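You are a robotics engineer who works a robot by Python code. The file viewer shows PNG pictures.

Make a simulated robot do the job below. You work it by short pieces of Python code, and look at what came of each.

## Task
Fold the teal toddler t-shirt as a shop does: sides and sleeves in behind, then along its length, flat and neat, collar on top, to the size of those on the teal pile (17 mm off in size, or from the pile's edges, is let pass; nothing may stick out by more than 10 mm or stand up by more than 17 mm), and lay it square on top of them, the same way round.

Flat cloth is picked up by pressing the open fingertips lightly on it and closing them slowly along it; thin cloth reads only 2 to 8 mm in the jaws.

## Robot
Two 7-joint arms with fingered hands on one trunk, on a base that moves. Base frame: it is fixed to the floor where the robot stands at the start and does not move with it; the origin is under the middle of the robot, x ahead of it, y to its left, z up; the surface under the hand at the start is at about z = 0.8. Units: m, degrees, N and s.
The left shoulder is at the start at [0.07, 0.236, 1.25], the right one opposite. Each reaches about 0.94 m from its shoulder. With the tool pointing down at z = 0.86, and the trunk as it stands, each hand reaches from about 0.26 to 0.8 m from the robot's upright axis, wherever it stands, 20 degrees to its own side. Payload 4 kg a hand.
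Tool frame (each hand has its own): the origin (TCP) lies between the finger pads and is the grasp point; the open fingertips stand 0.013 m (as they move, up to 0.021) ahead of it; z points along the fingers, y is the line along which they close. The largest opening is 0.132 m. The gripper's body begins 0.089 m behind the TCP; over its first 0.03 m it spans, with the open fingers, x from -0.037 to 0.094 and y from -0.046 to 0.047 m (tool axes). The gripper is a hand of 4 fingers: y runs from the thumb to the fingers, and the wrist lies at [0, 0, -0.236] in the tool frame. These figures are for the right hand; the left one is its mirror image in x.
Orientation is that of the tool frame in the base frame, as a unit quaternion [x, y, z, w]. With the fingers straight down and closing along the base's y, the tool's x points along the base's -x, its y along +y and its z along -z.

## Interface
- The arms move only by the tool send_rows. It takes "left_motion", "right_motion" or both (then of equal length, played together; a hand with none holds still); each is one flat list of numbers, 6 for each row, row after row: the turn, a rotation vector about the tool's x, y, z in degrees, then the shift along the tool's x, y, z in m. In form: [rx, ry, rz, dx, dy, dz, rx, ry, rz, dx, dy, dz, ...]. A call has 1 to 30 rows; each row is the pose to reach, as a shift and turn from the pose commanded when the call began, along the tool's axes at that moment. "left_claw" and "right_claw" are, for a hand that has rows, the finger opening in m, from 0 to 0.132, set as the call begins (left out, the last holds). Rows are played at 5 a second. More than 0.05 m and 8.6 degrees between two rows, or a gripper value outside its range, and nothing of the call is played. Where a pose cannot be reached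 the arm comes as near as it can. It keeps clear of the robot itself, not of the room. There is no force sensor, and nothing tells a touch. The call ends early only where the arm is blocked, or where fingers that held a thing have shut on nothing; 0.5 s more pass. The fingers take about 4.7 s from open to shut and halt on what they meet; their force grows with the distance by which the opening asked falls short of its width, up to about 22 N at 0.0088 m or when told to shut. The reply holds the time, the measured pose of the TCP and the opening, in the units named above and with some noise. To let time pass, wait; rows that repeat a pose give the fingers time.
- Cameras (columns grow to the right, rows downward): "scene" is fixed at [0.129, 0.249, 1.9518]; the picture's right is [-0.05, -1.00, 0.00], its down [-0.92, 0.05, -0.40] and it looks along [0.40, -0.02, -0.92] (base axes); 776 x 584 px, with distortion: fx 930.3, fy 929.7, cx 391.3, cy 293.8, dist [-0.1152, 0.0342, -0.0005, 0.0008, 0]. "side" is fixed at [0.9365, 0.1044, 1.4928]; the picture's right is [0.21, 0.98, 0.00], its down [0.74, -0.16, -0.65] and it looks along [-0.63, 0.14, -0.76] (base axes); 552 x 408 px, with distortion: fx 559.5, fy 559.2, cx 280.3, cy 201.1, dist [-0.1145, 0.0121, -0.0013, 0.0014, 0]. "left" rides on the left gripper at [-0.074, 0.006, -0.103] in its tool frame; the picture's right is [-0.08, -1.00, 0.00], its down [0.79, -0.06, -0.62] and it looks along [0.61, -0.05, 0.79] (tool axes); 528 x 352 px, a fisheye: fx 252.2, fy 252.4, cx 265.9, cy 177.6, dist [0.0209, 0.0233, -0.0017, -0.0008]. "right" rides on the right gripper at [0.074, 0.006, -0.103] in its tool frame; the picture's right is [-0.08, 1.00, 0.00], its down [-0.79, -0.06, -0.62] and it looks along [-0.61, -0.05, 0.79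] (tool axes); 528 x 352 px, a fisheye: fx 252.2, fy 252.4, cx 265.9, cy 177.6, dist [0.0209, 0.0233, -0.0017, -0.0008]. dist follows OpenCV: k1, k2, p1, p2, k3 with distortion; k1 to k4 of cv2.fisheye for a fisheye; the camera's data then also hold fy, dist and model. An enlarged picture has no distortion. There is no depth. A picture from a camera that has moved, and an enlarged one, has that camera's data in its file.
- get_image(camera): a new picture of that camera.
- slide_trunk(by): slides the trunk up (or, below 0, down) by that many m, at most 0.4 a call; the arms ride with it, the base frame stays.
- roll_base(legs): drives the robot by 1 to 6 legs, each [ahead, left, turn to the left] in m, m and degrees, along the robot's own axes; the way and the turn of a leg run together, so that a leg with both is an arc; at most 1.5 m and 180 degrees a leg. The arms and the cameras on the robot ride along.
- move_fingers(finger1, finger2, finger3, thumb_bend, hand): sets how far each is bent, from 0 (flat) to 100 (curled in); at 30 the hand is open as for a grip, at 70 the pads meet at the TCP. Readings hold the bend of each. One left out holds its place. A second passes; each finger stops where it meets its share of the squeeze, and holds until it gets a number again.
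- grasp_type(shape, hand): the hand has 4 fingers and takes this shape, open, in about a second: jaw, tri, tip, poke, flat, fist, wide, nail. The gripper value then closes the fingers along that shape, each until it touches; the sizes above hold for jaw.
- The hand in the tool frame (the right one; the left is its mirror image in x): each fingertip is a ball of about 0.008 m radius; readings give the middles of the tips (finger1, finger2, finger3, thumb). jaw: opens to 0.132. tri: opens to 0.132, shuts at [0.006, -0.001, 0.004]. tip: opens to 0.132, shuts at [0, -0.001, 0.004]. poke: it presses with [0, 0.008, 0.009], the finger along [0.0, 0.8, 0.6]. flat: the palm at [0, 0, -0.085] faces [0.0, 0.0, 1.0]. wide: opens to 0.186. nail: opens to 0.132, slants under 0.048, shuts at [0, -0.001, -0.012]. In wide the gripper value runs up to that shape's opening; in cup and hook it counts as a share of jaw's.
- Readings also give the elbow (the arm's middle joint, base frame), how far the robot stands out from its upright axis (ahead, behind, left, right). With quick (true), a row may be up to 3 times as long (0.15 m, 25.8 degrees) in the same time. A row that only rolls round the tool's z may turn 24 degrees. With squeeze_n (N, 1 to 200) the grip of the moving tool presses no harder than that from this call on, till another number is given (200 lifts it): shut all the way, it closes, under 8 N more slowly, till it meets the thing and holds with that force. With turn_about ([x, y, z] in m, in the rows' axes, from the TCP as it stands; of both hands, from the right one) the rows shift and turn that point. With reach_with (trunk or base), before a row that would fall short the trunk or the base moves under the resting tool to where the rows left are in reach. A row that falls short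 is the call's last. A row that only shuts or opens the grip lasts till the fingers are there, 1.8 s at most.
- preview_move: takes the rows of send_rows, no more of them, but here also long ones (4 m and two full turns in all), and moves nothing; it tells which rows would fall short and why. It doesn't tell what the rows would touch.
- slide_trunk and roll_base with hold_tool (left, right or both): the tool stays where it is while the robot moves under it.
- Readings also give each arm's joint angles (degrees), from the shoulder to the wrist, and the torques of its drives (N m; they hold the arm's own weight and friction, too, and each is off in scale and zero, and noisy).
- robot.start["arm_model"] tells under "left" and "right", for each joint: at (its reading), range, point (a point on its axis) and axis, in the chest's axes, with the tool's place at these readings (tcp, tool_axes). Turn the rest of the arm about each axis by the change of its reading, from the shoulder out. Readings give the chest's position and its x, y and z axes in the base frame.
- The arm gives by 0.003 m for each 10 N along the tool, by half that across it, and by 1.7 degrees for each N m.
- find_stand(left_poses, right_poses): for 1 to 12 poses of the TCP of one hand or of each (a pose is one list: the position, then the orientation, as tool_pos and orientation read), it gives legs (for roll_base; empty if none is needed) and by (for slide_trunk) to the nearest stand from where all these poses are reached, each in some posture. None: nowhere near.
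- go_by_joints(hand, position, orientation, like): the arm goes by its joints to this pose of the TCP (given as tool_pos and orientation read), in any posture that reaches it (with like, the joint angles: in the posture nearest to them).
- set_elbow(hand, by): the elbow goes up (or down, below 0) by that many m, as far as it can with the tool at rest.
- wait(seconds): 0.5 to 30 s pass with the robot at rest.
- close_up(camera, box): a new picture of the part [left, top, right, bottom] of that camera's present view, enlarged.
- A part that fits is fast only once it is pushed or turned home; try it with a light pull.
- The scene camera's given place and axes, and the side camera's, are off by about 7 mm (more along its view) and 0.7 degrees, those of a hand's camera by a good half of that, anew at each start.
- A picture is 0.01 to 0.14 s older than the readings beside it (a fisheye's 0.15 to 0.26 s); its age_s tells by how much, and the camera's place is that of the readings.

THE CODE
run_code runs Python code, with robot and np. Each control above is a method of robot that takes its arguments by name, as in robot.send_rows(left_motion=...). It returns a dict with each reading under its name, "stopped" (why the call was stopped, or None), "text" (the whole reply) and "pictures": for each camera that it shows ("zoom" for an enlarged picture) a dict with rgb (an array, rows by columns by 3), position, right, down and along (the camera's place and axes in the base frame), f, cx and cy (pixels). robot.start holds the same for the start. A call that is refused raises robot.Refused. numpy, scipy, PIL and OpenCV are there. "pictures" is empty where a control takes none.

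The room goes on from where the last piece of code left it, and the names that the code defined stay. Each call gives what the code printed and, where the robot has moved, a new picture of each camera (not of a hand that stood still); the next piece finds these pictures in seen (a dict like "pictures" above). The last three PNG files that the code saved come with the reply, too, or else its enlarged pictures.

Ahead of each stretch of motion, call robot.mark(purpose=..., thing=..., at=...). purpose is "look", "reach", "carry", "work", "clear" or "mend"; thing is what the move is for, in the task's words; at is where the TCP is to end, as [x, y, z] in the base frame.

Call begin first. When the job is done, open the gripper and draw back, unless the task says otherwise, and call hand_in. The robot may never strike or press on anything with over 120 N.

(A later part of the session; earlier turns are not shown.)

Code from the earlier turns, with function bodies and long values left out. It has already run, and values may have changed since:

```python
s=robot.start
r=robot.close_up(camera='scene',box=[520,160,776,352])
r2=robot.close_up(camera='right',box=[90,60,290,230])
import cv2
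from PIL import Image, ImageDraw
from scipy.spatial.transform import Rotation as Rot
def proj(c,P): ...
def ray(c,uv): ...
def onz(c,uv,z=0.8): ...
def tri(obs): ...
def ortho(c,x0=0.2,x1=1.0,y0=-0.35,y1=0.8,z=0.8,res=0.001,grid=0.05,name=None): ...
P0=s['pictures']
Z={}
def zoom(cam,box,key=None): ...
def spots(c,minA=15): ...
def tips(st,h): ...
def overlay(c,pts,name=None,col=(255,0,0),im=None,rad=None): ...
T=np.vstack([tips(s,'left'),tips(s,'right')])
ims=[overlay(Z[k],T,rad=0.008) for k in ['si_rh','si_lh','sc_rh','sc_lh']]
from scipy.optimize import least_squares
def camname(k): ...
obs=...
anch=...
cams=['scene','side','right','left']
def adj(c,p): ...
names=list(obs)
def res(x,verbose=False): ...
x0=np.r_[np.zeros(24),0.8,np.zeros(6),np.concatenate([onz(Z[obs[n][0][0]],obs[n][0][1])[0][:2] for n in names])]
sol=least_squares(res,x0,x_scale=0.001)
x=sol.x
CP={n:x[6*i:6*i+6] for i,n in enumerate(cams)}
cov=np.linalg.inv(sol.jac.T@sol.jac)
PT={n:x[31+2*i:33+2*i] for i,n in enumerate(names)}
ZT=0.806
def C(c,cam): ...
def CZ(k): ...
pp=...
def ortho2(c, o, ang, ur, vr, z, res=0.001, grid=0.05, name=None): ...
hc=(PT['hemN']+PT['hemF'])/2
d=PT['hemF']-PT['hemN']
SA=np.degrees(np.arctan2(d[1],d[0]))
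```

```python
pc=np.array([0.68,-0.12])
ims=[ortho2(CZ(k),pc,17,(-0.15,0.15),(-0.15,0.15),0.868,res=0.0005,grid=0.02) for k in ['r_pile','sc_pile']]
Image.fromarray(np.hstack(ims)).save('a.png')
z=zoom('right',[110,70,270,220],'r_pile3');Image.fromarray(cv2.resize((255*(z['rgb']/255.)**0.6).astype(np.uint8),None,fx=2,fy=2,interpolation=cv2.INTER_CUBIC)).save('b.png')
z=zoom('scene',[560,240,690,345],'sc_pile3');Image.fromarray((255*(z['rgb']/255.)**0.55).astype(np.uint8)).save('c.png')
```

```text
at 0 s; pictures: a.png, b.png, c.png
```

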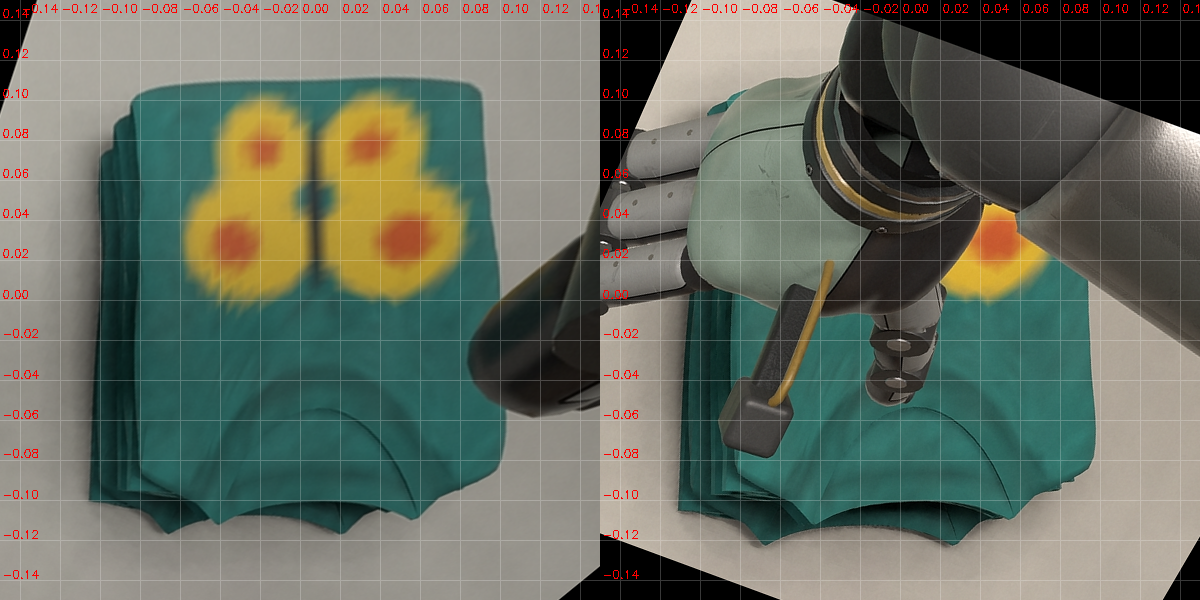

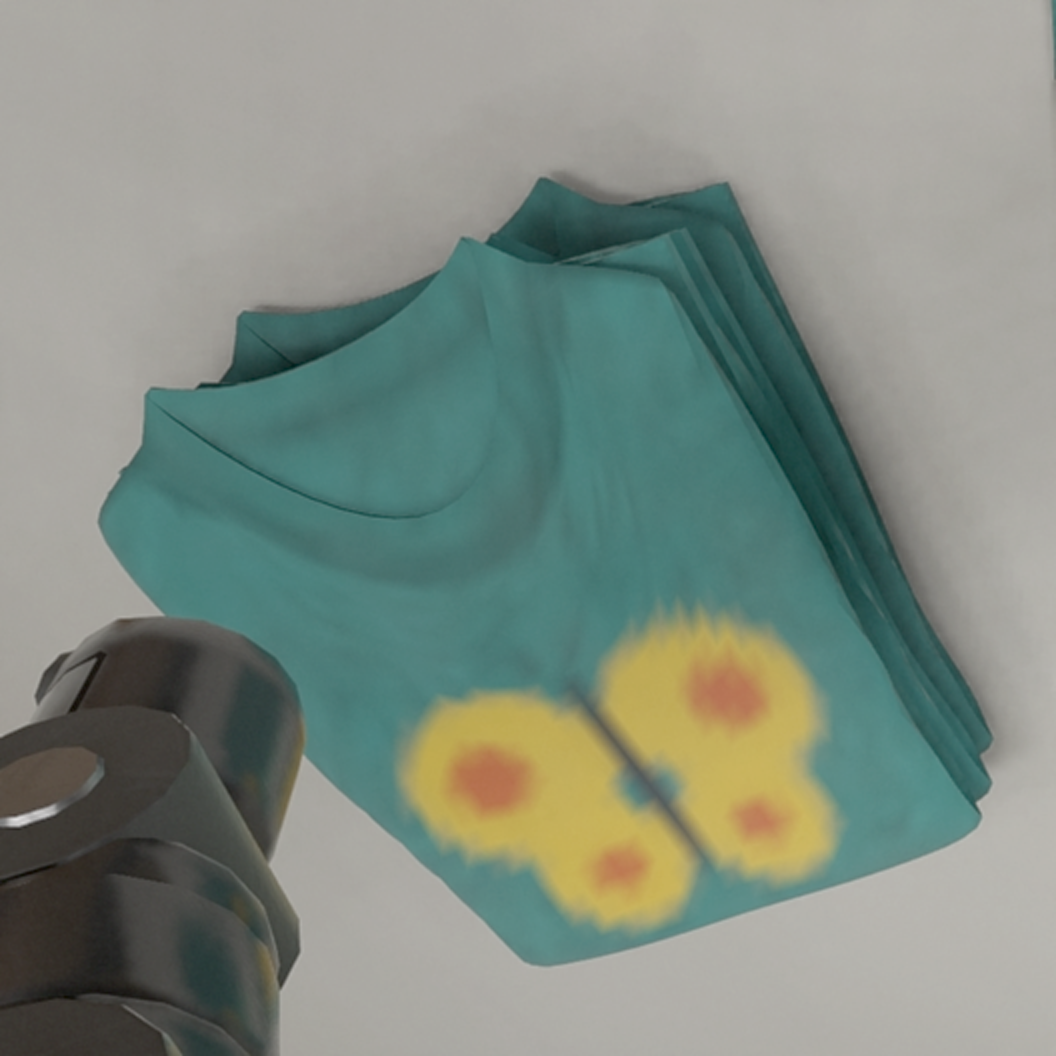

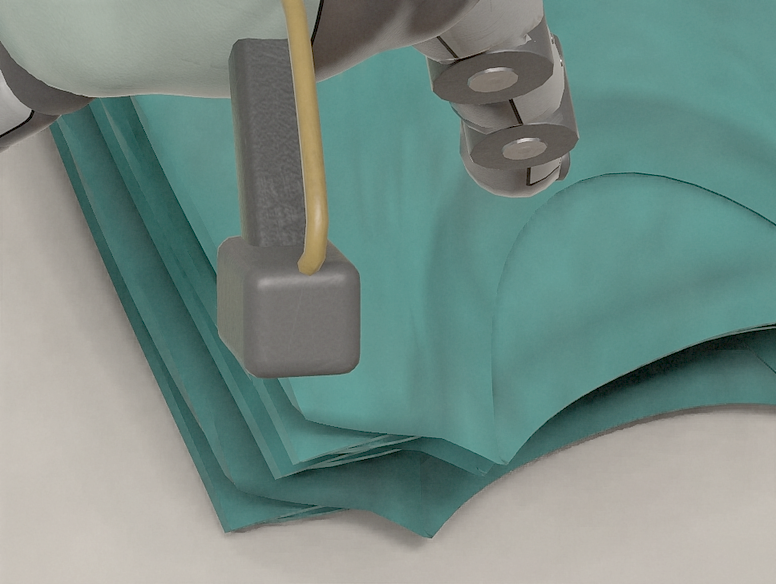

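```python
def gam(im,g=0.55): return (255*(im/255.)**g).astype(np.uint8)
a=zoom('left',[280,90,528,300]);b=zoom('side',[40,100,260,270]);c=zoom('scene',[560,380,776,584]);d=zoom('right',[0,0,200,200]);e=zoom('left',[60,60,300,300])
Image.fromarray(np.hstack([gam(a['rgb']),gam(d['rgb'])])).save('a.png');Image.fromarray(np.hstack([gam(cv2.resize(b['rgb'],(709,528))),gam(e['rgb'])])).save('b.png');Image.fromarray(gam(c['rgb'])).save('c.png')
print(onz(C(P0['right'],'right'),[(3,118),(166,283)],ZT), onz(C(P0['scene'],'scene'),[(776,421),(358,584),(748,0)],ZT))
```

```text
[[ 0.5461 -0.6118  0.806 ]
 [ 1.222  -0.3874  0.806 ]] [[ 0.4382 -0.2816  0.806 ]
 [ 0.27    0.2706  0.806 ]
 [ 1.1417 -0.4063  0.806 ]]
at 0 s; pictures: a.png, b.png, c.png
```

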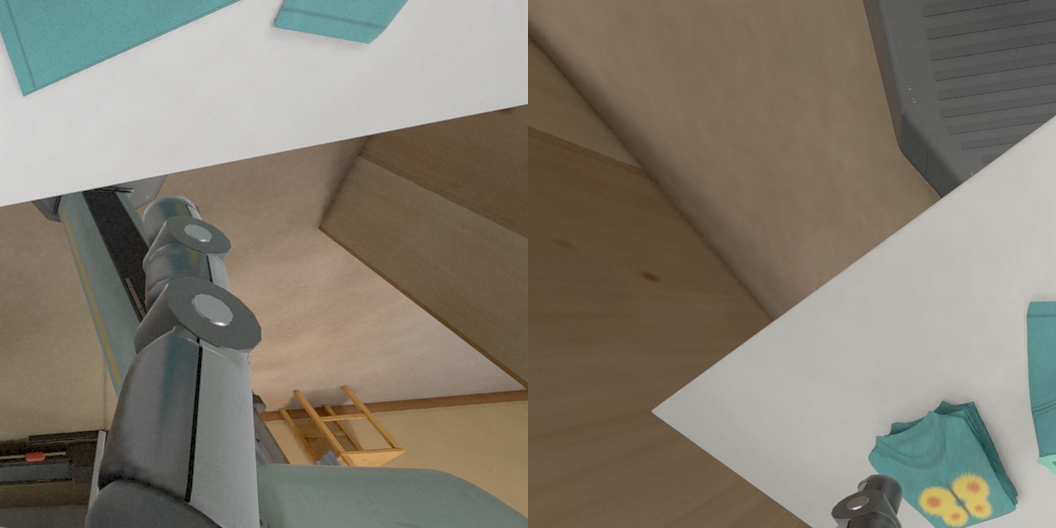

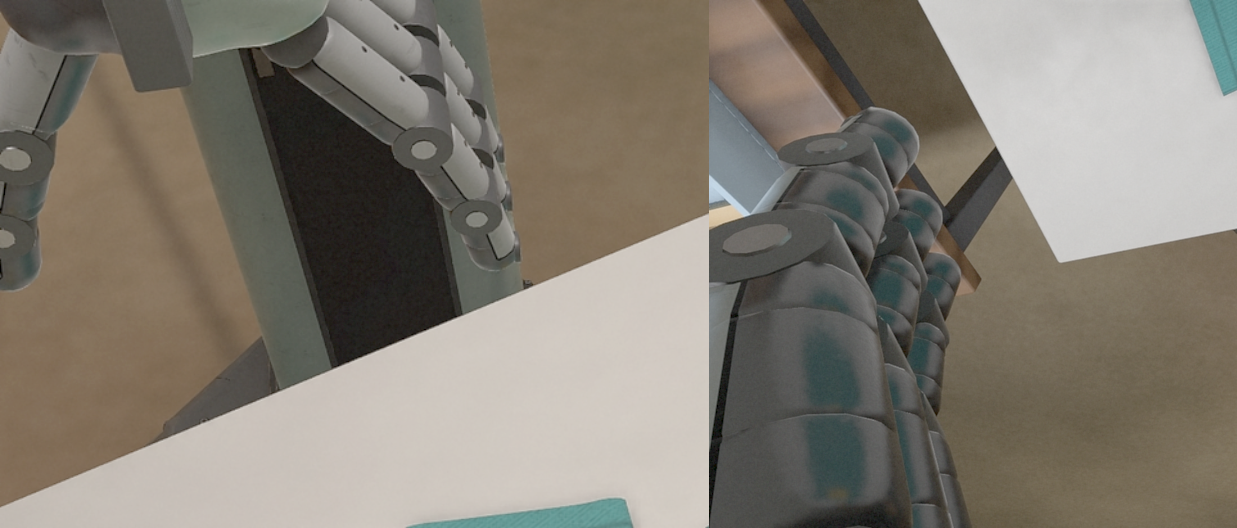

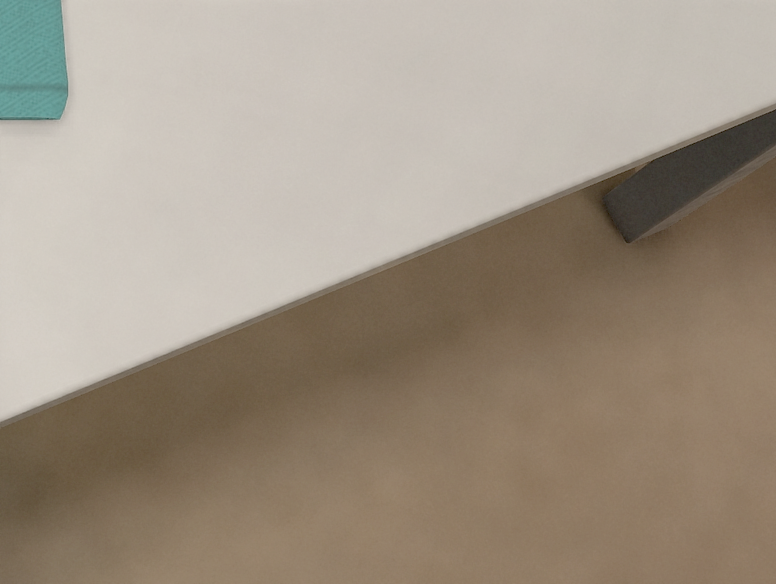

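```python
AM=s['arm_model']
def fk(h,q):
    m=AM[h];R=np.eye(3);t=np.zeros(3);pts=[]
    for i in range(7):
        p=np.array(m['point'][i]);a=np.array(m['axis'][i]);pts.append(R@p+t)
        Ri=Rot.from_rotvec(a/np.linalg.norm(a)*np.radians(q[i]-m['at'][i])).as_matrix()
        t=R@(p-Ri@p)+t;R=R@Ri
    return R@np.array(m['tcp'])+t,R@np.array(m['tool_axes']).T,np.array(pts)
def hd(a): a=np.radians(a);return np.array([np.cos(a),np.sin(a),0.])
def ori(xhead,lean=0,leanhead=0,lean2=0,leanhead2=0):
    # fingers down, tool x along heading xhead; wrist leaned by 'lean' degrees toward heading leanhead
    x=hd(xhead);z=np.array([0,0,-1.]);R=Rot.from_matrix(np.stack([x,np.cross(z,x),z],1))
    return Rot.from_rotvec(hd(leanhead+90)*np.radians(lean))*Rot.from_rotvec(hd(leanhead2+90)*np.radians(lean2))*R
def ik(h,p,R,base,q0,cz=1.25,w=0.01):
    Rb=Rot.from_euler('z',base[2],degrees=True);pl=Rb.inv().apply(np.array(p)-[base[0],base[1],cz]);Rl=(Rb.inv()*R)
    rg=np.array(AM[h]['range']);q0=np.clip(q0,rg[:,0]+2.1,rg[:,1]-2.1)
    def f(q):
        a,b,_=fk(h,q);return np.r_[(a-pl)*100,(Rot.from_matrix(b)*Rl.inv()).as_rotvec()*30,w*np.radians(q-q0)]
    so=least_squares(f,q0,bounds=(rg[:,0]+2,rg[:,1]-2));e=so.fun
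    pts=Rb.apply(fk(h,so.x)[2])+[base[0],base[1],cz]
    return so.x,np.linalg.norm(e[:3])*10,np.degrees(np.linalg.norm(e[3:6])/30),pts
UH=SA-90
def S(u,v,z=0): return np.array([hc[0],hc[1],ZT+z])+u*hd(UH)+v*hd(SA)
PA=18.0;PC=np.array([0.68,-0.12,0.875])
def PP(a,b,z=0): return PC+a*hd(PA)+b*hd(PA-90)+[0,0,z]
def seg(a,b,c,d):
    t=np.linspace(0,1,25)[:,None];A=a+(b-a)*t;B=c+(d-c)*t
    return np.linalg.norm(A[:,None]-B[None],axis=2).min()
def test(base,cz=1.25,dv=-0.07):
    ql=np.array(s['left_joint angles']);qr=np.array(s['right_joint angles'])
    seq=[('f1 pinch',S(.02,-.09,.015),ori(UH),S(.405,-.09,.015),ori(UH)),
    ('f1 top',S(.02,.06,.18),ori(UH),S(.405,.06,.18),ori(UH)),
    ('f1 end',S(.02,-.09+dv,.02),ori(UH,35,SA+180),S(.405,-.09+dv,.02),ori(UH,35,SA+180)),
    ('f2 pinch',S(.02,.09+dv,.015),ori(UH),S(.405,.09+dv,.015),ori(UH)),
    ('f2 top',S(.02,-.07+dv,.18),ori(UH),S(.405,-.07+dv,.18),ori(UH)),
    ('f2 end',S(.02,.08+dv,.02),ori(UH,30,SA),S(.405,.08+dv,.02),ori(UH,30,SA)),
    ('f3 pinch',S(.215,-.068+dv,.02),ori(SA,8,SA+180),S(.215,.068+dv,.02),ori(SA,8,SA)),
    ('f3 top',S(.215,-.068+dv,.32),ori(SA,8,SA+180),S(.215,.068+dv,.32),ori(SA,8,SA)),
    ('pile top',PP(-.12,-.068,.25),ori(PA-90,0,0,8,PA+90),PP(-.12,.068,.25),ori(PA-90,0,0,8,PA-90)),
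    ('pile end',PP(.09,-.068,.03),ori(PA-90,25,PA,8,PA+90),PP(.09,.068,.03),ori(PA-90,25,PA,8,PA-90))]
    for n,pl,Rl,pr,Rr in seq:
        ql,e1,e2,A=ik('left',pl,Rl,base,ql,cz);qr,e3,e4,B=ik('right',pr,Rr,base,qr,cz)
        print('%-9s'%n,np.round(ql),'%.0f %.0f'%(e1,e2),np.round(qr),'%.0f %.0f'%(e3,e4),'clr %.3f'%seg(A[3],A[5],B[3],B[5]))
test((0.105,0,18));print();test((0.07,0.0,12))
```

```text
f1 pinch  [-64. 145.  27. 114. -38.   3. -11.] 5 1 [ 109.    8. -145.   95.  -37.   15.  -16.] 0 0 clr 0.390
f1 top    [-64. 145.  52.  82. -71.  24. -35.] 0 0 [ 114.   -4. -145.   58.  -50.   49.  -33.] 0 0 clr 0.385
f1 end    [-64. 145.   9. 142. -14. -58. -15.] 25 4 [ 104.   18. -145.  129.  -37.  -52.   -6.] 0 0 clr 0.415
f2 pinch  [-64. 145.  27.  99. -36.  13. -20.] 35 4 [ 101.   -0. -145.   65.  -41.   31.  -27.] 0 0 clr 0.418
f2 top    [-36. 140.  29. 132. -50.  17.  -3.] 0 0 [ 130.   18. -135.  114.  -48.   24.  -11.] 0 0 clr 0.385
f2 end    [-64. 145.  27.  91. -44.  40. -26.] 81 14 [  88.  -11. -145.   32.  -75.   57.  -59.] 44 10 clr 0.459
f3 pinch  [-64. 145.  42. 128. -41.  -9.  93.] 91 12 [  92.  -21. -134.   43.  -59.   39. -119.] 10 2 clr 0.205
f3 top    [-57. 145.  87. 124. -82.  23. 102.] 32 7 [ 132.  -21. -145.   58.  -37.   75.  -97.] 6 2 clr 0.144
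pile top  [-64. 145.  89. 129. -51.  18.  18.] 168 26 [ 164.   62. -145.  122.  -82.   36.  -41.] 11 0 clr 0.461
pile end  [-64. 145.  57. 113. -30.  24.   6.] 278 33 [  97.   19. -145.   39.  -82.   58.  -78.] 19 5 clr 0.483

f1 pinch  [-64. 141.  26. 111. -40.   4. -11.] 0 0 [ 106.   -1. -145.   82.  -37.   23.  -21.] 0 0 clr 0.385
f1 top    [-57. 145.  37.  82. -61.  30. -31.] 0 0 [ 103.  -16. -145.   29.  -64.   56.  -53.] 11 2 clr 0.388
f1 end    [-64. 145.   9. 141. -19. -59.  -5.] 19 3 [ 104.   16. -142.  121.  -31.  -44.  -18.] 0 0 clr 0.408
f2 pinch  [-64. 145.  22.  95. -34.  16. -18.] 23 3 [  89.  -14. -145.   32.  -52.   43.  -44.] 0 0 clr 0.405
f2 top    [-32. 139.  21. 130. -48.  18.  -3.] 0 0 [ 122.   14. -126.  100.  -57.   26.  -23.] 0 0 clr 0.385
f2 end    [-64. 145.  21.  86. -40.  45. -24.] 72 12 [  89.  -15. -145.   30.  -70.   56.  -57.] 69 15 clr 0.450
f3 pinch  [-64. 145.  40. 125. -41.  -8.  95.] 76 10 [  90.  -21. -128.   42.  -61.   32. -126.] 37 7 clr 0.187
f3 top    [-54. 145.  80. 120. -82.  23. 101.] 20 4 [ 131.  -21. -145.   57.  -25.   73.  -92.] 30 7 clr 0.132
pile top  [-64. 145.  87. 124. -53.  18.  18.] 149 24 [ 154.   49. -145.  111.  -71.   40.  -46.] 0 0 clr 0.446
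pile end  [-64. 145.  55. 107. -30.  26.   6.] 257 32 [  95.   10. -145.   32.  -79.   59.  -77.] 44 10 clr 0.454
at 0 s; pictures: none, as the robot has not moved
```

```python
import time
def rod(a,t):
    K=np.array([[0,-a[2],a[1]],[a[2],0,-a[0]],[-a[1],a[0],0]]);return np.eye(3)+np.sin(t)*K+(1-np.cos(t))*K@K
MM={h:dict(p=np.array(AM[h]['point']),a=np.array(AM[h]['axis'])/np.linalg.norm(AM[h]['axis'],axis=1,keepdims=True),at=np.array(AM[h]['at']),rg=np.array(AM[h]['range']),tcp=np.array(AM[h]['tcp']),T=Rot.from_matrix(np.array(AM[h]['tool_axes']).T).as_matrix()) for h in('left','right')}
def fkj(h,q):
    m=MM[h];R=np.eye(3);t=np.zeros(3);pts=np.zeros((7,3));ax=np.zeros((7,3));d=np.radians(np.array(q)-m['at'])
    for i in range(7):
        pts[i]=R@m['p'][i]+t;ax[i]=R@m['a'][i];Ri=rod(m['a'][i],d[i]);t=R@(m['p'][i]-Ri@m['p'][i])+t;R=R@Ri
    p=R@m['tcp']+t;J=np.vstack([np.cross(ax,p-pts).T,ax.T]);return p,R@m['T'],pts,J
def ik2(h,p,R,base,q0,cz=1.25,it=60,cen=0.15):
    Rb=rod([0,0,1],np.radians(base[2]));o=np.array([base[0],base[1],cz]);pl=Rb.T@(np.array(p)-o);Rl=Rb.T@R.as_matrix()
    rg=MM[h]['rg'];lo=rg[:,0]+1;hi=rg[:,1]-1;q=np.clip(np.array(q0,float),lo,hi);W=np.array([1,1,1,.3,.3,.3])
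    for k in range(it):
        a,b,pts,J=fkj(h,q);e=np.r_[pl-a,cv2.Rodrigues(Rl@b.T)[0].ravel()]*W;J=J*W[:,None]
        g=np.zeros(7)
        if k<it-10: g=cen*np.radians(np.maximum(0,lo+25-q)-np.maximum(0,q-hi+25))
        free=np.ones(7)
        for _ in range(3):
            Jf=J*free;Ji=Jf.T@np.linalg.inv(Jf@Jf.T+1e-4*np.eye(6)*(10 if k<15 else 1));dq=Ji@e+(np.eye(7)-Ji@Jf)@(g*free)
            bad=((q<=lo+1e-6)&(dq<0))|((q>=hi-1e-6)&(dq>0))
            if not (bad&(free>0)).any():break
            free[bad]=0
        dq=np.degrees(dq);mx=np.abs(dq).max();q=np.clip(q+dq*min(1,20/max(mx,1e-9)),lo,hi)
    a,b,pts,J=fkj(h,q)
    return q,np.linalg.norm(pl-a)*1000,np.degrees(np.linalg.norm(cv2.Rodrigues(Rl@b.T)[0])),pts@Rb.T+o
rng=np.random.default_rng(0)
def allik(h,p,R,base,cz=1.25,n=25):
    rg=MM[h]['rg'];out=[]
    for i in range(n):
        q,e1,e2,pts=ik2(h,p,R,base,rng.uniform(rg[:,0],rg[:,1]),cz)
        if e1<1 and e2<0.5 and not any(np.abs(q-o[0]).max()<30 for o in out): out.append((q,np.minimum(q-rg[:,0],rg[:,1]-q).min(),pts[3]))
    return out
t0=time.time()
for cz in(1.25,1.42):
  print('cz',cz)
  for n,h,p,R in [('f1',"left",S(.02,-.09,.015),ori(UH)),('f1top','left',S(.02,.06,.18),ori(UH)),('f1',"right",S(.405,-.09,.015),ori(UH)),('f1top','right',S(.405,.06,.18),ori(UH))]:
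    for o in allik(h,p,R,(0.105,0,18),cz): print(n,h,np.round(o[0]),round(o[1]),np.round(o[2],2))
print(time.time()-t0)
```

```text
cz 1.25
f1 left [-65. 146.  27. 113. -39.   3. -11.] 1 [0.31 0.5  1.35]
f1 left [  90.   51. -113.  110.  -68.   -7.  -22.] 16 [0.25 0.56 1.24]
f1top left [119. -19. 132.  85.  60.  30.  38.] 4 [0.41 0.25 1.39]
f1top left [-62. 146.  49.  83. -68.  26. -34.] 1 [0.3  0.49 1.37]
f1top left [ 117.   34. -130.   83.  -69.   25.  -34.] 15 [0.3  0.49 1.37]
f1 right [  93.   21. -116.   91.  -65.    2.  -30.] 19 [ 0.59 -0.19  1.25]
f1top right [ 108.   -2. -131.   50.  -69.   40.  -48.] 15 [ 0.55 -0.07  1.34]
cz 1.42
f1 left [  3.   2.  -5.  89.  48. -93. 148.] 22 [0.14 0.27 1.08]
f1 left [ 85. -22. 143.  91.  35.  -5.  32.] 1 [0.44 0.24 1.37]
f1 left [ 46.  44. -77.  85. -67. -28. -48.] 17 [0.22 0.51 1.24]
f1 left [   5.   -1.   18.   87.  -59.  -93. -128.] 22 [0.15 0.26 1.08]
f1 left [  74.   40. -122.   89.  -47.  -11.  -31.] 25 [0.29 0.52 1.33]
f1top left [  30.   11.  -12.   78.   43. -113.  155.] 2 [0.27 0.36 1.14]
f1top left [  94.   34. -123.   74.  -61.   12.  -37.] 23 [0.33 0.5  1.43]
f1top left [ 96. -19. 127.  75.  57.  14.  42.] 4 [0.44 0.26 1.44]
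f1top left [  32.   -4.   23.   78.  -42. -113. -148.] 2 [0.3  0.3  1.14]
f1 right [  68.   15. -109.   66.  -59.  -10.  -49.] 25 [ 0.56 -0.17  1.28]
f1 right [ 38.  12. -45.  59. -77. -56. -82.] 7 [ 0.48 -0.18  1.16]
f1 right [ 16.  -7. -20.  71.  42. -88. 148.] 16 [ 0.34 -0.11  1.1 ]
f1top right [ 47. -12. -18.  48.  40. -98. 150.] 11 [ 0.47 -0.04  1.21]
f1top right [  86.   -6. -126.   31.  -66.   27.  -57.] 17 [ 0.55 -0.04  1.38]
f1top right [  58.   -6.   -7.   31.  -67.  -87. -115.] 17 [ 0.52 -0.07  1.26]
2.287400960922241
at 0 s; pictures: none, as the robot has not moved
```

```python
def test(base,cz=1.25,dv=-0.07,sel=None):
    ql=np.array([90,45,-118,100,-60,0,-25.]);qr=np.array([90,15,-116,80,-60,0,-30.])
    seq=[('f1 pinch',S(.02,-.09,.015),ori(UH),S(.405,-.09,.015),ori(UH)),
    ('f1 top',S(.02,.06,.18),ori(UH),S(.405,.06,.18),ori(UH)),
    ('f1 end',S(.02,-.09+dv,.02),ori(UH,35,SA+180),S(.405,-.09+dv,.02),ori(UH,35,SA+180)),
    ('f2 pinch',S(.02,.09+dv,.015),ori(UH),S(.405,.09+dv,.015),ori(UH)),
    ('f2 top',S(.02,-.07+dv,.18),ori(UH),S(.405,-.07+dv,.18),ori(UH)),
    ('f2 end',S(.02,.08+dv,.02),ori(UH,25,SA),S(.405,.08+dv,.02),ori(UH,25,SA)),
    ('f3 pinch',S(.215,-.068+dv,.02),ori(SA,8,SA+180),S(.215,.068+dv,.02),ori(SA,8,SA)),
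    ('f3 top',S(.215,-.068+dv,.32),ori(SA,8,SA+180),S(.215,.068+dv,.32),ori(SA,8,SA)),
    ('pile top',PP(-.12,-.068,.25),ori(PA-90,0,0,8,PA+90),PP(-.12,.068,.25),ori(PA-90,0,0,8,PA-90)),
    ('pile end',PP(.09,-.068,.03),ori(PA-90,25,PA,8,PA+90),PP(.09,.068,.03),ori(PA-90,25,PA,8,PA-90))]
    print(base,cz,dv,'n=%.3f t=%.3f'%(np.array(base[:2])@hd(18)[:2],np.array(base[:2])@hd(108)[:2]))
    for i,(n,pl,Rl,pr,Rr) in enumerate(seq):
        if sel and i not in sel: continue
        ql,e1,e2,A=ik2('left',pl,Rl,base,ql,cz);qr,e3,e4,B=ik2('right',pr,Rr,base,qr,cz)
        print('%-9s'%n,np.round(ql),'%.0f %.0f'%(e1,e2),np.round(qr),'%.0f %.0f'%(e3,e4),'clr %.3f'%seg(A[3],A[5],B[3],B[5]))
test((0.105,0,18),1.30);test((0.13,0.03,22),1.30,-0.09);test((0.22,-0.25,12),1.30,sel=[8,9]);test((0.18,-0.08,0),1.30,sel=[6,7,8,9])
```

```text
(0.105, 0, 18) 1.3 -0.07 n=0.100 t=-0.032
f1 pinch  [  89.   47. -122.  106.  -59.   -9.  -23.] 0 0 [  89.   18. -121.   87.  -59.    1.  -32.] 0 0 clr 0.385
f1 top    [ 110.   35. -128.   82.  -67.   20.  -34.] 0 0 [ 103.   -1. -130.   49.  -67.   35.  -48.] 0 0 clr 0.385
f1 end    [  76.   59. -133.  133.  -13.  -71.  -49.] 0 0 [  77.   38. -122.  122.  -35.  -60.  -39.] 0 0 clr 0.385
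f2 pinch  [  87.   38. -117.   80.  -61.    2.  -36.] 0 0 [  85.    3. -122.   50.  -62.   16.  -49.] 0 0 clr 0.385
f2 top    [ 119.   52. -127.  129.  -69.    5.   -7.] 0 0 [ 115.   24. -123.  111.  -61.   13.  -16.] 0 0 clr 0.385
f2 end    [  84.   12. -143.   38.  -70.   53.  -53.] 0 0 [  78.  -16. -146.   17.  -80.   64.  -65.] 80 9 clr 0.384
f3 pinch  [  88.   16. -120.  107.  -62.  -18.   99.] 0 0 [  90.  -22. -146.   45.  -44.   42. -108.] 14 3 clr 0.141
f3 top    [ 137.   18. -119.  121.  -60.   25.  110.] 0 0 [ 127.  -22. -146.   58.  -35.   71.  -95.] 3 1 clr 0.102
pile top  [ 132.  -17. -109.   88.  -48.   38.   26.] 0 0 [ 157.   69. -143.  125.  -83.   29.  -42.] 0 0 clr 0.202
pile end  [  93.  -22. -146.   38.  -18.   64.   15.] 61 11 [  92.   17. -146.   37.  -70.   62.  -72.] 34 8 clr 0.258
(0.13, 0.03, 22) 1.3 -0.09 n=0.133 t=-0.012
f1 pinch  [  89.   41. -122.  109.  -59.  -11.  -18.] 0 0 [  90.   29. -122.   99.  -59.   -5.  -28.] 0 0 clr 0.385
f1 top    [ 111.   31. -127.   88.  -65.   19.  -28.] 0 0 [ 108.   14. -127.   72.  -64.   26.  -39.] 0 0 clr 0.385
f1 end    [  60.   50. -113.  135.  -59.  -81.  -12.] 0 0 [  73.   51. -130.  132.   -8.  -68.  -64.] 0 0 clr 0.385
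f2 pinch  [  86.   36. -116.   90.  -62.   -3.  -30.] 0 0 [  86.   21. -117.   76.  -62.    3.  -40.] 0 0 clr 0.385
f2 top    [ 119.   45. -126.  137.  -66.    4.    2.] 0 0 [ 117.   35. -125.  127.  -63.    8.  -10.] 0 0 clr 0.385
f2 end    [  88.   17. -132.   58.  -69.   39.  -43.] 0 0 [  79.   -8. -146.   24.  -79.   56.  -65.] 8 1 clr 0.385
f3 pinch  [  90.    6. -123.  110.  -61.  -18.  109.] 0 0 [  87.   -8. -124.   59.  -63.   21. -116.] 0 0 clr 0.164
f3 top    [ 137.   12. -111.  125.  -59.   25.  119.] 0 0 [ 127.   -6. -126.   76.  -63.   53. -107.] 0 0 clr 0.141
pile top  [125. -22. -97.  84. -62.  32.  21.] 4 1 [ 169.   69. -146.  138.  -83.   30.  -26.] 71 4 clr 0.126
pile end  [  99.  -22. -143.   52.  -16.   67.   22.] 125 8 [  90.   24. -146.   35.  -83.   59.  -83.] 3 1 clr 0.293
(0.22, -0.25, 12) 1.3 -0.07 n=0.132 t=-0.306
pile top  [ 133.   35. -109.  138.  -60.   26.   22.] 0 0 [ 130.   28. -107.  130.  -60.   27.   11.] 0 0 clr 0.202
pile end  [  95.    7. -132.   54.  -65.   53.  -34.] 0 0 [  89.  -15. -146.   30.  -71.   70.  -48.] 12 2 clr 0.202
(0.18, -0.08, 0) 1.3 -0.07 n=0.146 t=-0.132
f3 pinch  [  83.   59. -123.  132.  -63.  -35.   96.] 0 0 [  66.  -22.  -98.   45.  -77.   -7. -139.] 174 7 clr 0.180
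f3 top    [ 147.   60. -122.  143.  -83.   27.  105.] 25 4 [ 107.  -22.  -86.   62.  -83.   20. -120.] 91 16 clr 0.119
pile top  [ 131.   17. -106.  127.  -57.   25.   42.] 0 0 [ 135.   39. -119.  127.  -62.   31.  -20.] 0 0 clr 0.202
pile end  [  93.    6. -126.   56.  -61.   48.  -16.] 0 0 [  95.   -8. -146.   44.  -58.   68.  -48.] 50 6 clr 0.192
at 0 s; pictures: none, as the robot has not moved
```

```python
cl=C(P0['left'],'left')
for uv in [(357,165),(375,210),(343,175),(365,240)]:
    d=ray(cl,uv)[0];t=-cl['position'][1]/d[1];print(uv,cl['position']+d*t)
cs=C(P0['scene'],'scene')
for p in onz(cs,[(736,464),(728,450)],0): print(p,'n',p@hd(18),'t',p@hd(108))
print('corners t',np.r_[PT['tabNL'],0]@hd(108),np.array([0.546,-0.612,0])@hd(108))
csd=C(P0['side'],'side')
im=cv2.resize(gam(P0['side']['rgb']),None,fx=2,fy=2);im2=cv2.resize(gam(P0['left']['rgb']),None,fx=2,fy=2)
for x,col in[(0.0,(255,0,0)),(0.1,(0,255,0)),(-0.1,(0,0,255))]:
  for y in(-0.08,0.08):
    for z in np.arange(0.3,1.2,0.05):
        for I,c in((im,csd),(im2,cl)):
            uv=proj(c,[x,y,z])*2;cv2.circle(I,(int(uv[0]),int(uv[1])),3,col,-1)
Image.fromarray(im).save('a.png');Image.fromarray(im2).save('b.png')
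```

```text
(357, 165) [-0.0903  0.      0.3306]
(375, 210) [-0.1011  0.      0.5882]
(343, 175) [-0.2296 -0.      0.2223]
(365, 240) [-0.2329  0.      0.6201]
[ 0.5643 -0.5456  0.    ] n 0.3680902837826585 t -0.693249062693116
[ 0.5965 -0.5339 -0.    ] n 0.40230576508266835 t -0.6921067041453534
corners t 0.4580927282871073 -0.7507698669013553
at 0 s; pictures: a.png, b.png
```

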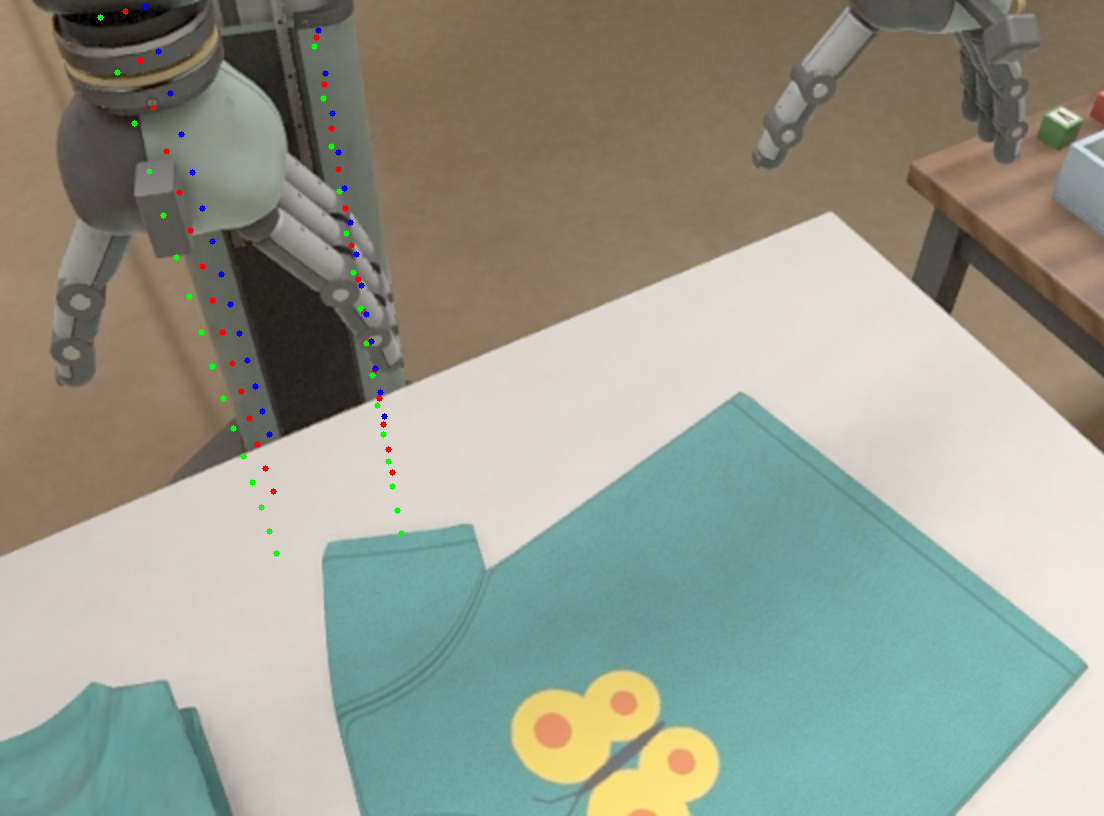

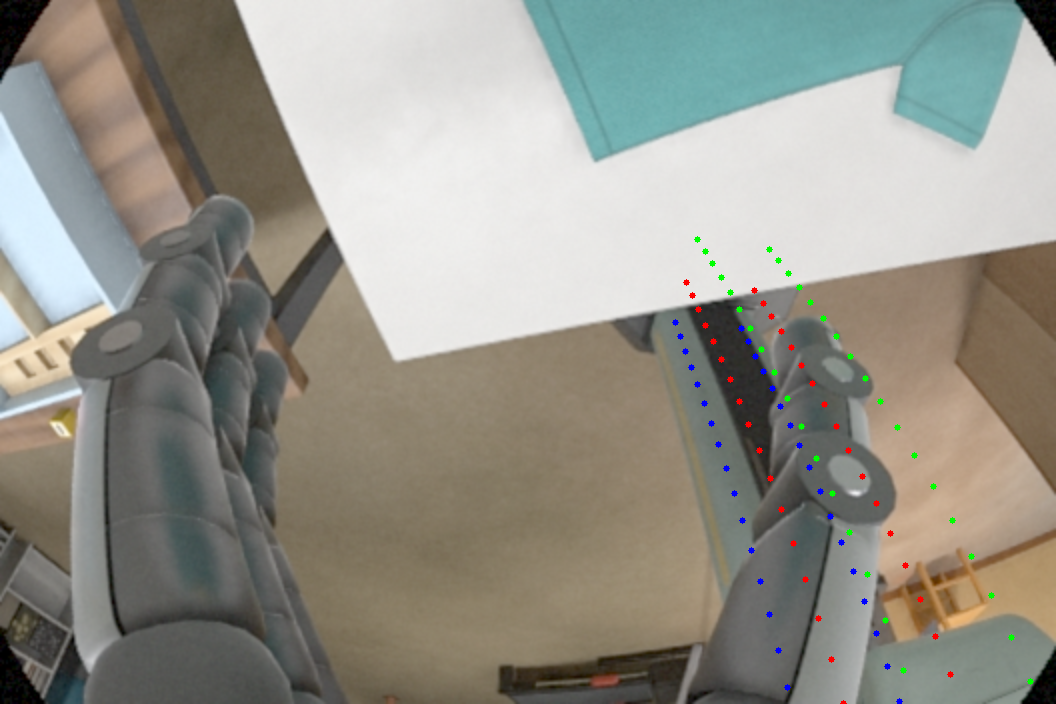

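```python
def nt(n,t,h): p=n*hd(18)+t*hd(108);return (round(p[0],3),round(p[1],3),h)
test(nt(0.18,-0.02,24),1.25,-0.04);test(nt(0.17,-0.02,22),1.33,-0.05);test(nt(0.19,-0.32,18),1.33,sel=[8,9]);test(nt(0.19,-0.17,4),1.33,sel=[8,9])
```

```text
(np.float64(0.177), np.float64(0.037), 24) 1.25 -0.04 n=0.180 t=-0.020
f1 pinch  [  97.   44. -124.  122.  -62.  -10.  -12.] 0 0 [  98.   33. -123.  115.  -61.   -6.  -16.] 0 0 clr 0.385
f1 top    [ 120.   34. -128.   99.  -66.   22.  -24.] 0 0 [ 118.   21. -127.   89.  -64.   26.  -29.] 0 0 clr 0.385
f1 end    [  92.   14. -146.  142.  -83.  -66.   56.] 2 0 [  85.   36. -127.  138.  -68.  -66.    5.] 0 0 clr 0.386
f2 pinch  [  97.   34. -123.   93.  -61.    4.  -28.] 0 0 [  96.   22. -123.   83.  -60.    9.  -32.] 0 0 clr 0.385
f2 top    [ 129.   45. -127.  136.  -66.   13.   -0.] 0 0 [ 126.   35. -125.  129.  -63.   16.   -6.] 0 0 clr 0.385
f2 end    [  94.   16. -135.   61.  -71.   43.  -44.] 0 0 [  92.   -2. -146.   45.  -69.   57.  -51.] 0 0 clr 0.385
f3 pinch  [  99.    6. -122.  116.  -60.  -12.  110.] 0 0 [  94.   -7. -124.   65.  -63.   26. -111.] 0 0 clr 0.168
f3 top    [ 144.   14. -111.  122.  -59.   33.  114.] 0 0 [ 133.   -8. -129.   72.  -63.   61. -108.] 0 0 clr 0.129
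pile top  [ 144.  -22. -100.   91.  -42.   44.   37.] 0 0 [ 169.   64. -146.  139.  -83.   37.  -23.] 91 8 clr 0.118
pile end  [ 105.  -22. -133.   59.  -31.   63.   13.] 105 6 [ 106.   42. -139.   68.  -80.   44.  -68.] 0 0 clr 0.307
(np.float64(0.168), np.float64(0.034), 22) 1.33 -0.05 n=0.170 t=-0.020
f1 pinch  [  83.   45. -121.  112.  -58.  -17.  -20.] 0 0 [  85.   29. -121.  102.  -58.  -11.  -25.] 0 0 clr 0.385
f1 top    [ 109.   36. -126.   96.  -64.   13.  -26.] 0 0 [ 106.   17. -125.   82.  -62.   19.  -32.] 0 0 clr 0.385
f1 end    [  81.   28. -146.  131.  -52.  -76.   14.] 2 0 [  73.   44. -134.  127.   -4.  -68.  -62.] 0 0 clr 0.382
f2 pinch  [  86.   35. -122.   86.  -56.   -1.  -31.] 0 0 [  81.   18. -114.   70.  -62.    1.  -43.] 0 0 clr 0.385
f2 top    [ 113.   48. -126.  134.  -66.   -1.   -2.] 0 0 [ 112.   32. -124.  124.  -62.    4.   -9.] 0 0 clr 0.385
f2 end    [  83.   15. -132.   50.  -69.   39.  -48.] 0 0 [  76.  -10. -146.   23.  -75.   57.  -61.] 24 3 clr 0.383
f3 pinch  [  84.   10. -122.  107.  -62.  -23.  103.] 0 0 [  82.  -13. -124.   48.  -64.   22. -120.] 0 0 clr 0.159
f3 top    [ 133.   14. -113.  127.  -60.   20.  118.] 0 0 [ 123.   -8. -126.   73.  -63.   50. -106.] 0 0 clr 0.146
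pile top  [121. -22. -95.  91. -64.  25.  26.] 2 0 [ 169.   71. -146.  143.  -83.   31.  -23.] 78 4 clr 0.126
pile end  [  95.  -22. -138.   54.  -31.   60.   10.] 116 6 [  93.   34. -137.   54.  -75.   45.  -70.] 0 0 clr 0.308
(np.float64(0.28), np.float64(-0.246), 18) 1.33 -0.07 n=0.190 t=-0.320
pile top  [104.  31. -79. 143. -83.  19.  26.] 4 1 [105.  31. -79. 143. -83.  20.  26.] 5 1 clr 0.194
pile end  [  92.    7. -127.   64.  -63.   43.  -30.] 0 0 [  92.    8. -127.   65.  -63.   43.  -30.] 0 0 clr 0.202
(np.float64(0.233), np.float64(-0.103), 4) 1.33 -0.07 n=0.190 t=-0.170
pile top  [ 125.   16. -100.  135.  -59.   18.   47.] 0 0 [ 133.   43. -116.  140.  -61.   25.   -7.] 0 0 clr 0.202
pile end  [  91.   10. -122.   67.  -59.   39.  -13.] 0 0 [  91.   -6. -144.   44.  -66.   59.  -52.] 0 0 clr 0.202
at 0 s; pictures: none, as the robot has not moved
```

```python
CMD={};LAST=dict(s);LOG=[]
def meas(st,h): return np.array(st[h+'_tool_pos'],float),Rot.from_quat(st[h+'_orientation'])
def sync(st,hs=('left','right')):
    for h in hs: CMD[h]=meas(st,h)
sync(s)
def rows_of(h,poses):
    p0,R0=CMD[h];out=[]
    for p,R in poses: out+=list(np.degrees((R0.inv()*R).as_rotvec()))+list(R0.inv().apply(np.array(p)-p0))
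    return [float(v) for v in out]
def show(st,hs=('left','right')):
    print('t',st['time_s'],'stopped',st['stopped'])
    for h in hs:
        p,R=meas(st,h);print(h,p,'err mm',np.round((p-CMD[h][0])*1000,1),'deg',np.round(np.degrees((R*CMD[h][1].inv()).as_rotvec()),1),'open',st[h+'_opening'],'q',st[h+'_joint angles'],'\n    tq',st[h+'_joint torques'],'bend',st[h+'_bend'],'tipz',np.array(st[h+'_fingertips'])[:,2])
def send(L=None,R=None,lc=None,rc=None,prev=False,quiet=False,**kw):
    global LAST
    a=dict(kw)
    if L is not None: a['left_motion']=rows_of('left',L)
    if R is not None: a['right_motion']=rows_of('right',R)
    if prev:
        o=robot.preview_move(**a);print(o['text']);return o
    if lc is not None:a['left_claw']=lc
    if rc is not None:a['right_claw']=rc
    st=robot.send_rows(**a);LAST=st;LOG.append(st)
    if L is not None: CMD['left']=(np.array(L[-1][0]),L[-1][1])
    if R is not None: CMD['right']=(np.array(R[-1][0]),R[-1][1])
    if not quiet: show(st)
    if st['stopped']: print('STOPPED',st['text'])
    return st
def lerp(A,B,t): return (np.array(A[0])+(np.array(B[0])-np.array(A[0]))*t, Rot.from_rotvec((B[1]*A[1].inv()).as_rotvec()*t)*A[1])
def ease(n):
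    t=np.arange(1,n+1)/n;return 0.5*t+0.5*(t*t*(3-2*t))
def line(A,B,n): return [lerp(A,B,t) for t in ease(n)]
BASE=(0.175,0.037,24)
def unroll(p,R):
    Rb=Rot.from_euler('z',BASE[2],degrees=True);return Rb.inv().apply(np.array(p)-[BASE[0],BASE[1],0]),Rb.inv()*R
UL,UR=0.020,0.405
hl=unroll(S(UL,-.09,.17),ori(UH));hr=unroll(S(UR,-.09,.17),ori(UH));print(hl[0],hr[0])
path=line(CMD['right'],hr,15)
o=send(R=path,prev=True)
print(ik2('left',*hl,(0,0,0),[115,45,-125,125,-64,5,-10])[:3])
```

```text
[0.4    0.2148 0.976 ] [ 0.4309 -0.169   0.976 ]
every row is in reach
right fingertips at the last pose, as now bent (base frame): [[0.358, -0.199, 0.971], [0.356, -0.176, 0.971], [0.354, -0.153, 0.971], [0.505, -0.164, 0.972]]
(array([ 126.0923,   44.3022, -126.8778,  131.6479,  -65.9827,   12.3932,   -3.7046]), np.float64(2.2377260456559047e-13), np.float64(0.0))
at 0 s; pictures: scene, side
```

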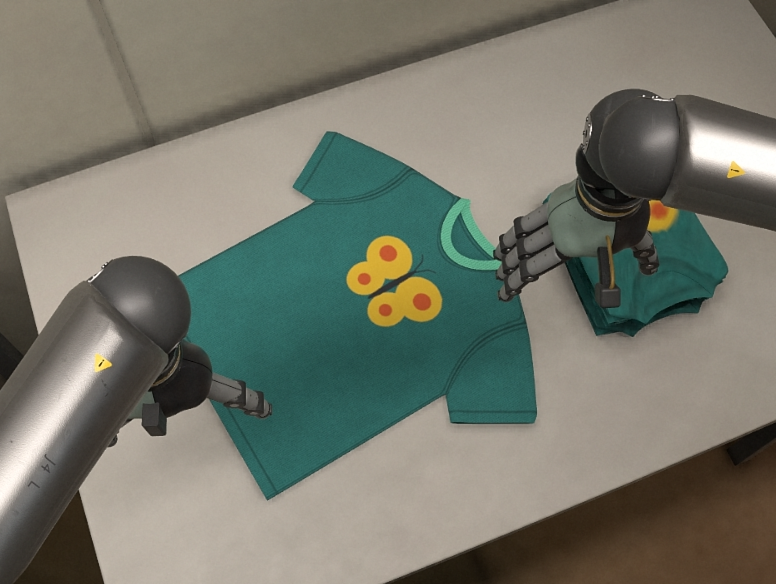

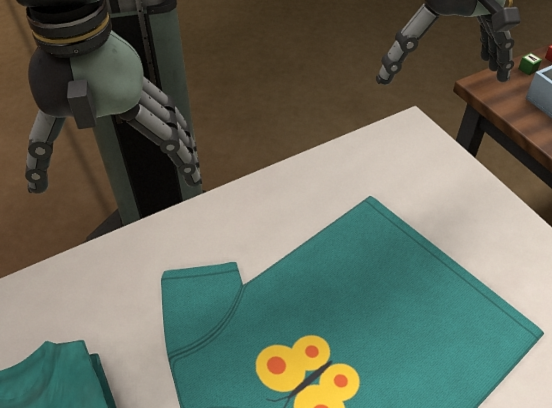

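```python
robot.mark(purpose='reach',thing='teal t-shirt, near side fold line at the shoulder',at=[float(v) for v in hr[0]])
st=send(R=path,rc=0.044)
print(st['right_fingertips'])
robot.mark(purpose='reach',thing='teal t-shirt, near side fold line at the hem',at=[float(v) for v in hl[0]])
st=robot.go_by_joints(hand='left',position=[float(v) for v in hl[0]],orientation=[float(v) for v in hl[1].as_quat()],like=[122,45,-122,131,-68,10,-3])
CMD['left']=hl;LAST=st;print(st['text']);show(st)
```

```text
t 4.1 stopped None
left [0.4105 0.4252 1.0737] err mm [ 0.3 -0.1  0. ] deg [-0.1  0.   0. ] open 0.1318 q [-9.9, 124.5, 11.8, 119.6, -71.3, 28.9, -139.2] 
    tq [7.26, 14.41, 5.65, -4.33, 0.06, -0.05, -0.07] bend [30.0, 30.0, 30.0, 30.0] tipz [0.0051 0.0042 0.0043 0.0039]
right [ 0.4298 -0.1701  0.9761] err mm [-1.1 -1.1  0.1] deg [0.1 0.1 0. ] open 0.044 q [125.4, 34.8, -125.9, 126.3, -62.0, 14.9, -8.7] 
    tq [15.83, -0.62, 6.79, -1.04, 0.28, 0.01, 0.05] bend [57.0, 57.0, 57.0, 57.0] tipz [0.0046 0.0051 0.0052 0.0032]
[[0.0234, 0.0301, 0.0046], [-0.0004, 0.0297, 0.0051], [-0.0229, 0.0301, 0.0052], [0.0002, -0.0313, 0.0032]]
time_s: 9.6
left_tool_pos: [0.401, 0.2144, 0.9751]
left_orientation: [0.734, -0.679, -0.001, 0.002]
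left_opening: 0.1318
left_shape: jaw
left_bend: [30.0, 30.0, 30.0, 30.0]
left_fingertips: [[-0.0228, 0.0737, 0.0051], [0.0006, 0.0741, 0.0042], [0.0234, 0.0732, 0.0043], [0.0001, -0.0756, 0.0039]]
left_joint angles: [120.7, 46.9, -118.9, 132.6, -72.0, 11.3, -3.3]
left_joint torques: [10.73, -4.44, 5.75, -2.27, -0.02, 0.05, -0.12]
left_elbow: [0.2988, 0.4711, 1.368]
right_tool_pos: [0.43, -0.1705, 0.9759]
right_orientation: [0.735, -0.678, -0.001, -0.001]
right_opening: 0.044
right_shape: jaw
right_bend: [57.0, 57.0, 57.0, 57.0]
right_fingertips: [[0.0234, 0.0301, 0.0046], [-0.0004, 0.0297, 0.0051], [-0.0229, 0.0301, 0.0052], [0.0002, -0.0313, 0.0032]]
right_joint angles: [125.2, 34.9, -125.8, 126.3, -62.1, 14.8, -8.6]
right_joint torques: [14.95, -0.93, 6.73, -1.35, 0.33, 0.1, -0.02]
right_elbow: [0.3252, -0.4128, 1.408]
trunk travel left (down, up): [-0.729, 0.211]
robot x, y, heading: [0.0019, 0.0008, -0.1]
stands out: [0.5, 0.29, 0.55, 0.49]
chest position: [0.0041, 0.0003, 1.2494]
chest axes: [[1.0, 0.0, -0.0032], [0.0, 1.0, -0.0002], [0.0032, 0.0002, 1.0]]
t 9.6 stopped None
left [0.401  0.2144 0.9751] err mm [ 1.  -0.4 -0.9] deg [-0.1  0.2 -0.2] open 0.1318 q [120.7, 46.9, -118.9, 132.6, -72.0, 11.3, -3.3] 
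    tq [10.73, -4.44, 5.75, -2.27, -0.02, 0.05, -0.12] bend [30.0, 30.0, 30.0, 30.0] tipz [0.0051 0.0042 0.0043 0.0039]
right [ 0.43   -0.1705  0.9759] err mm [-0.9 -1.5 -0.1] deg [0.2 0.  0. ] open 0.044 q [125.2, 34.9, -125.8, 126.3, -62.1, 14.8, -8.6] 
    tq [14.95, -0.93, 6.73, -1.35, 0.33, 0.1, -0.02] bend [57.0, 57.0, 57.0, 57.0] tipz [0.0046 0.0051 0.0052 0.0032]
at 10 s; pictures: scene, right, left, side
```

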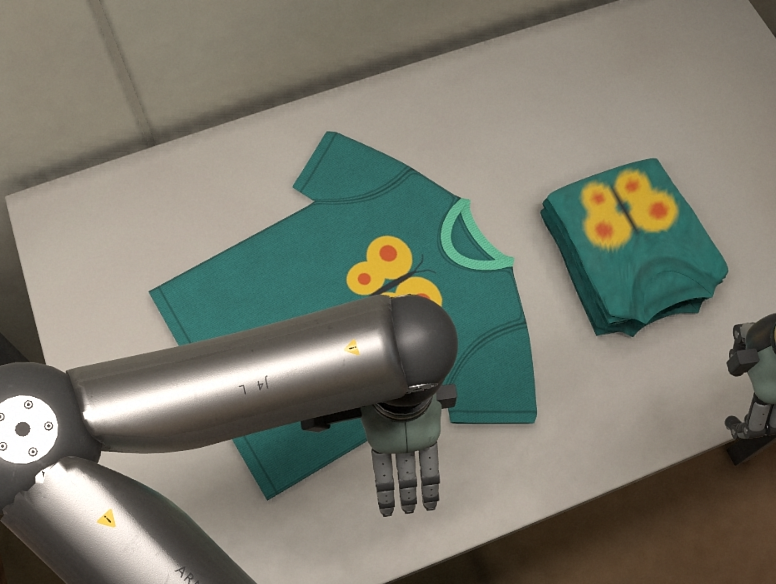

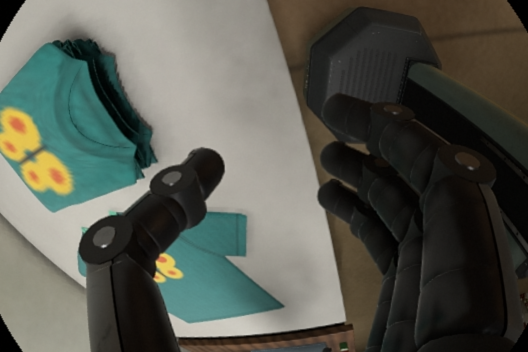

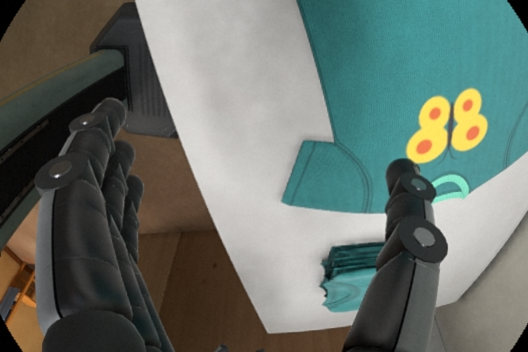

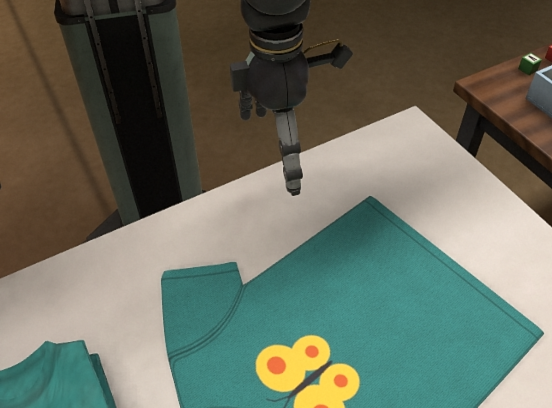

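```python
P1=dict(seen);ST1=LAST
for k,cam,box in [('sc_pileF','scene',[520,140,760,350]),('r_pileF','right',[0,30,180,220]),('l_pileF','left',[300,220,400,320])]:
    Image.fromarray(gam(zoom(cam,box,k)['rgb'],0.65)).save(k+'.png')
```

```text
at 10 s; pictures: sc_pileF.png, r_pileF.png, l_pileF.png
```

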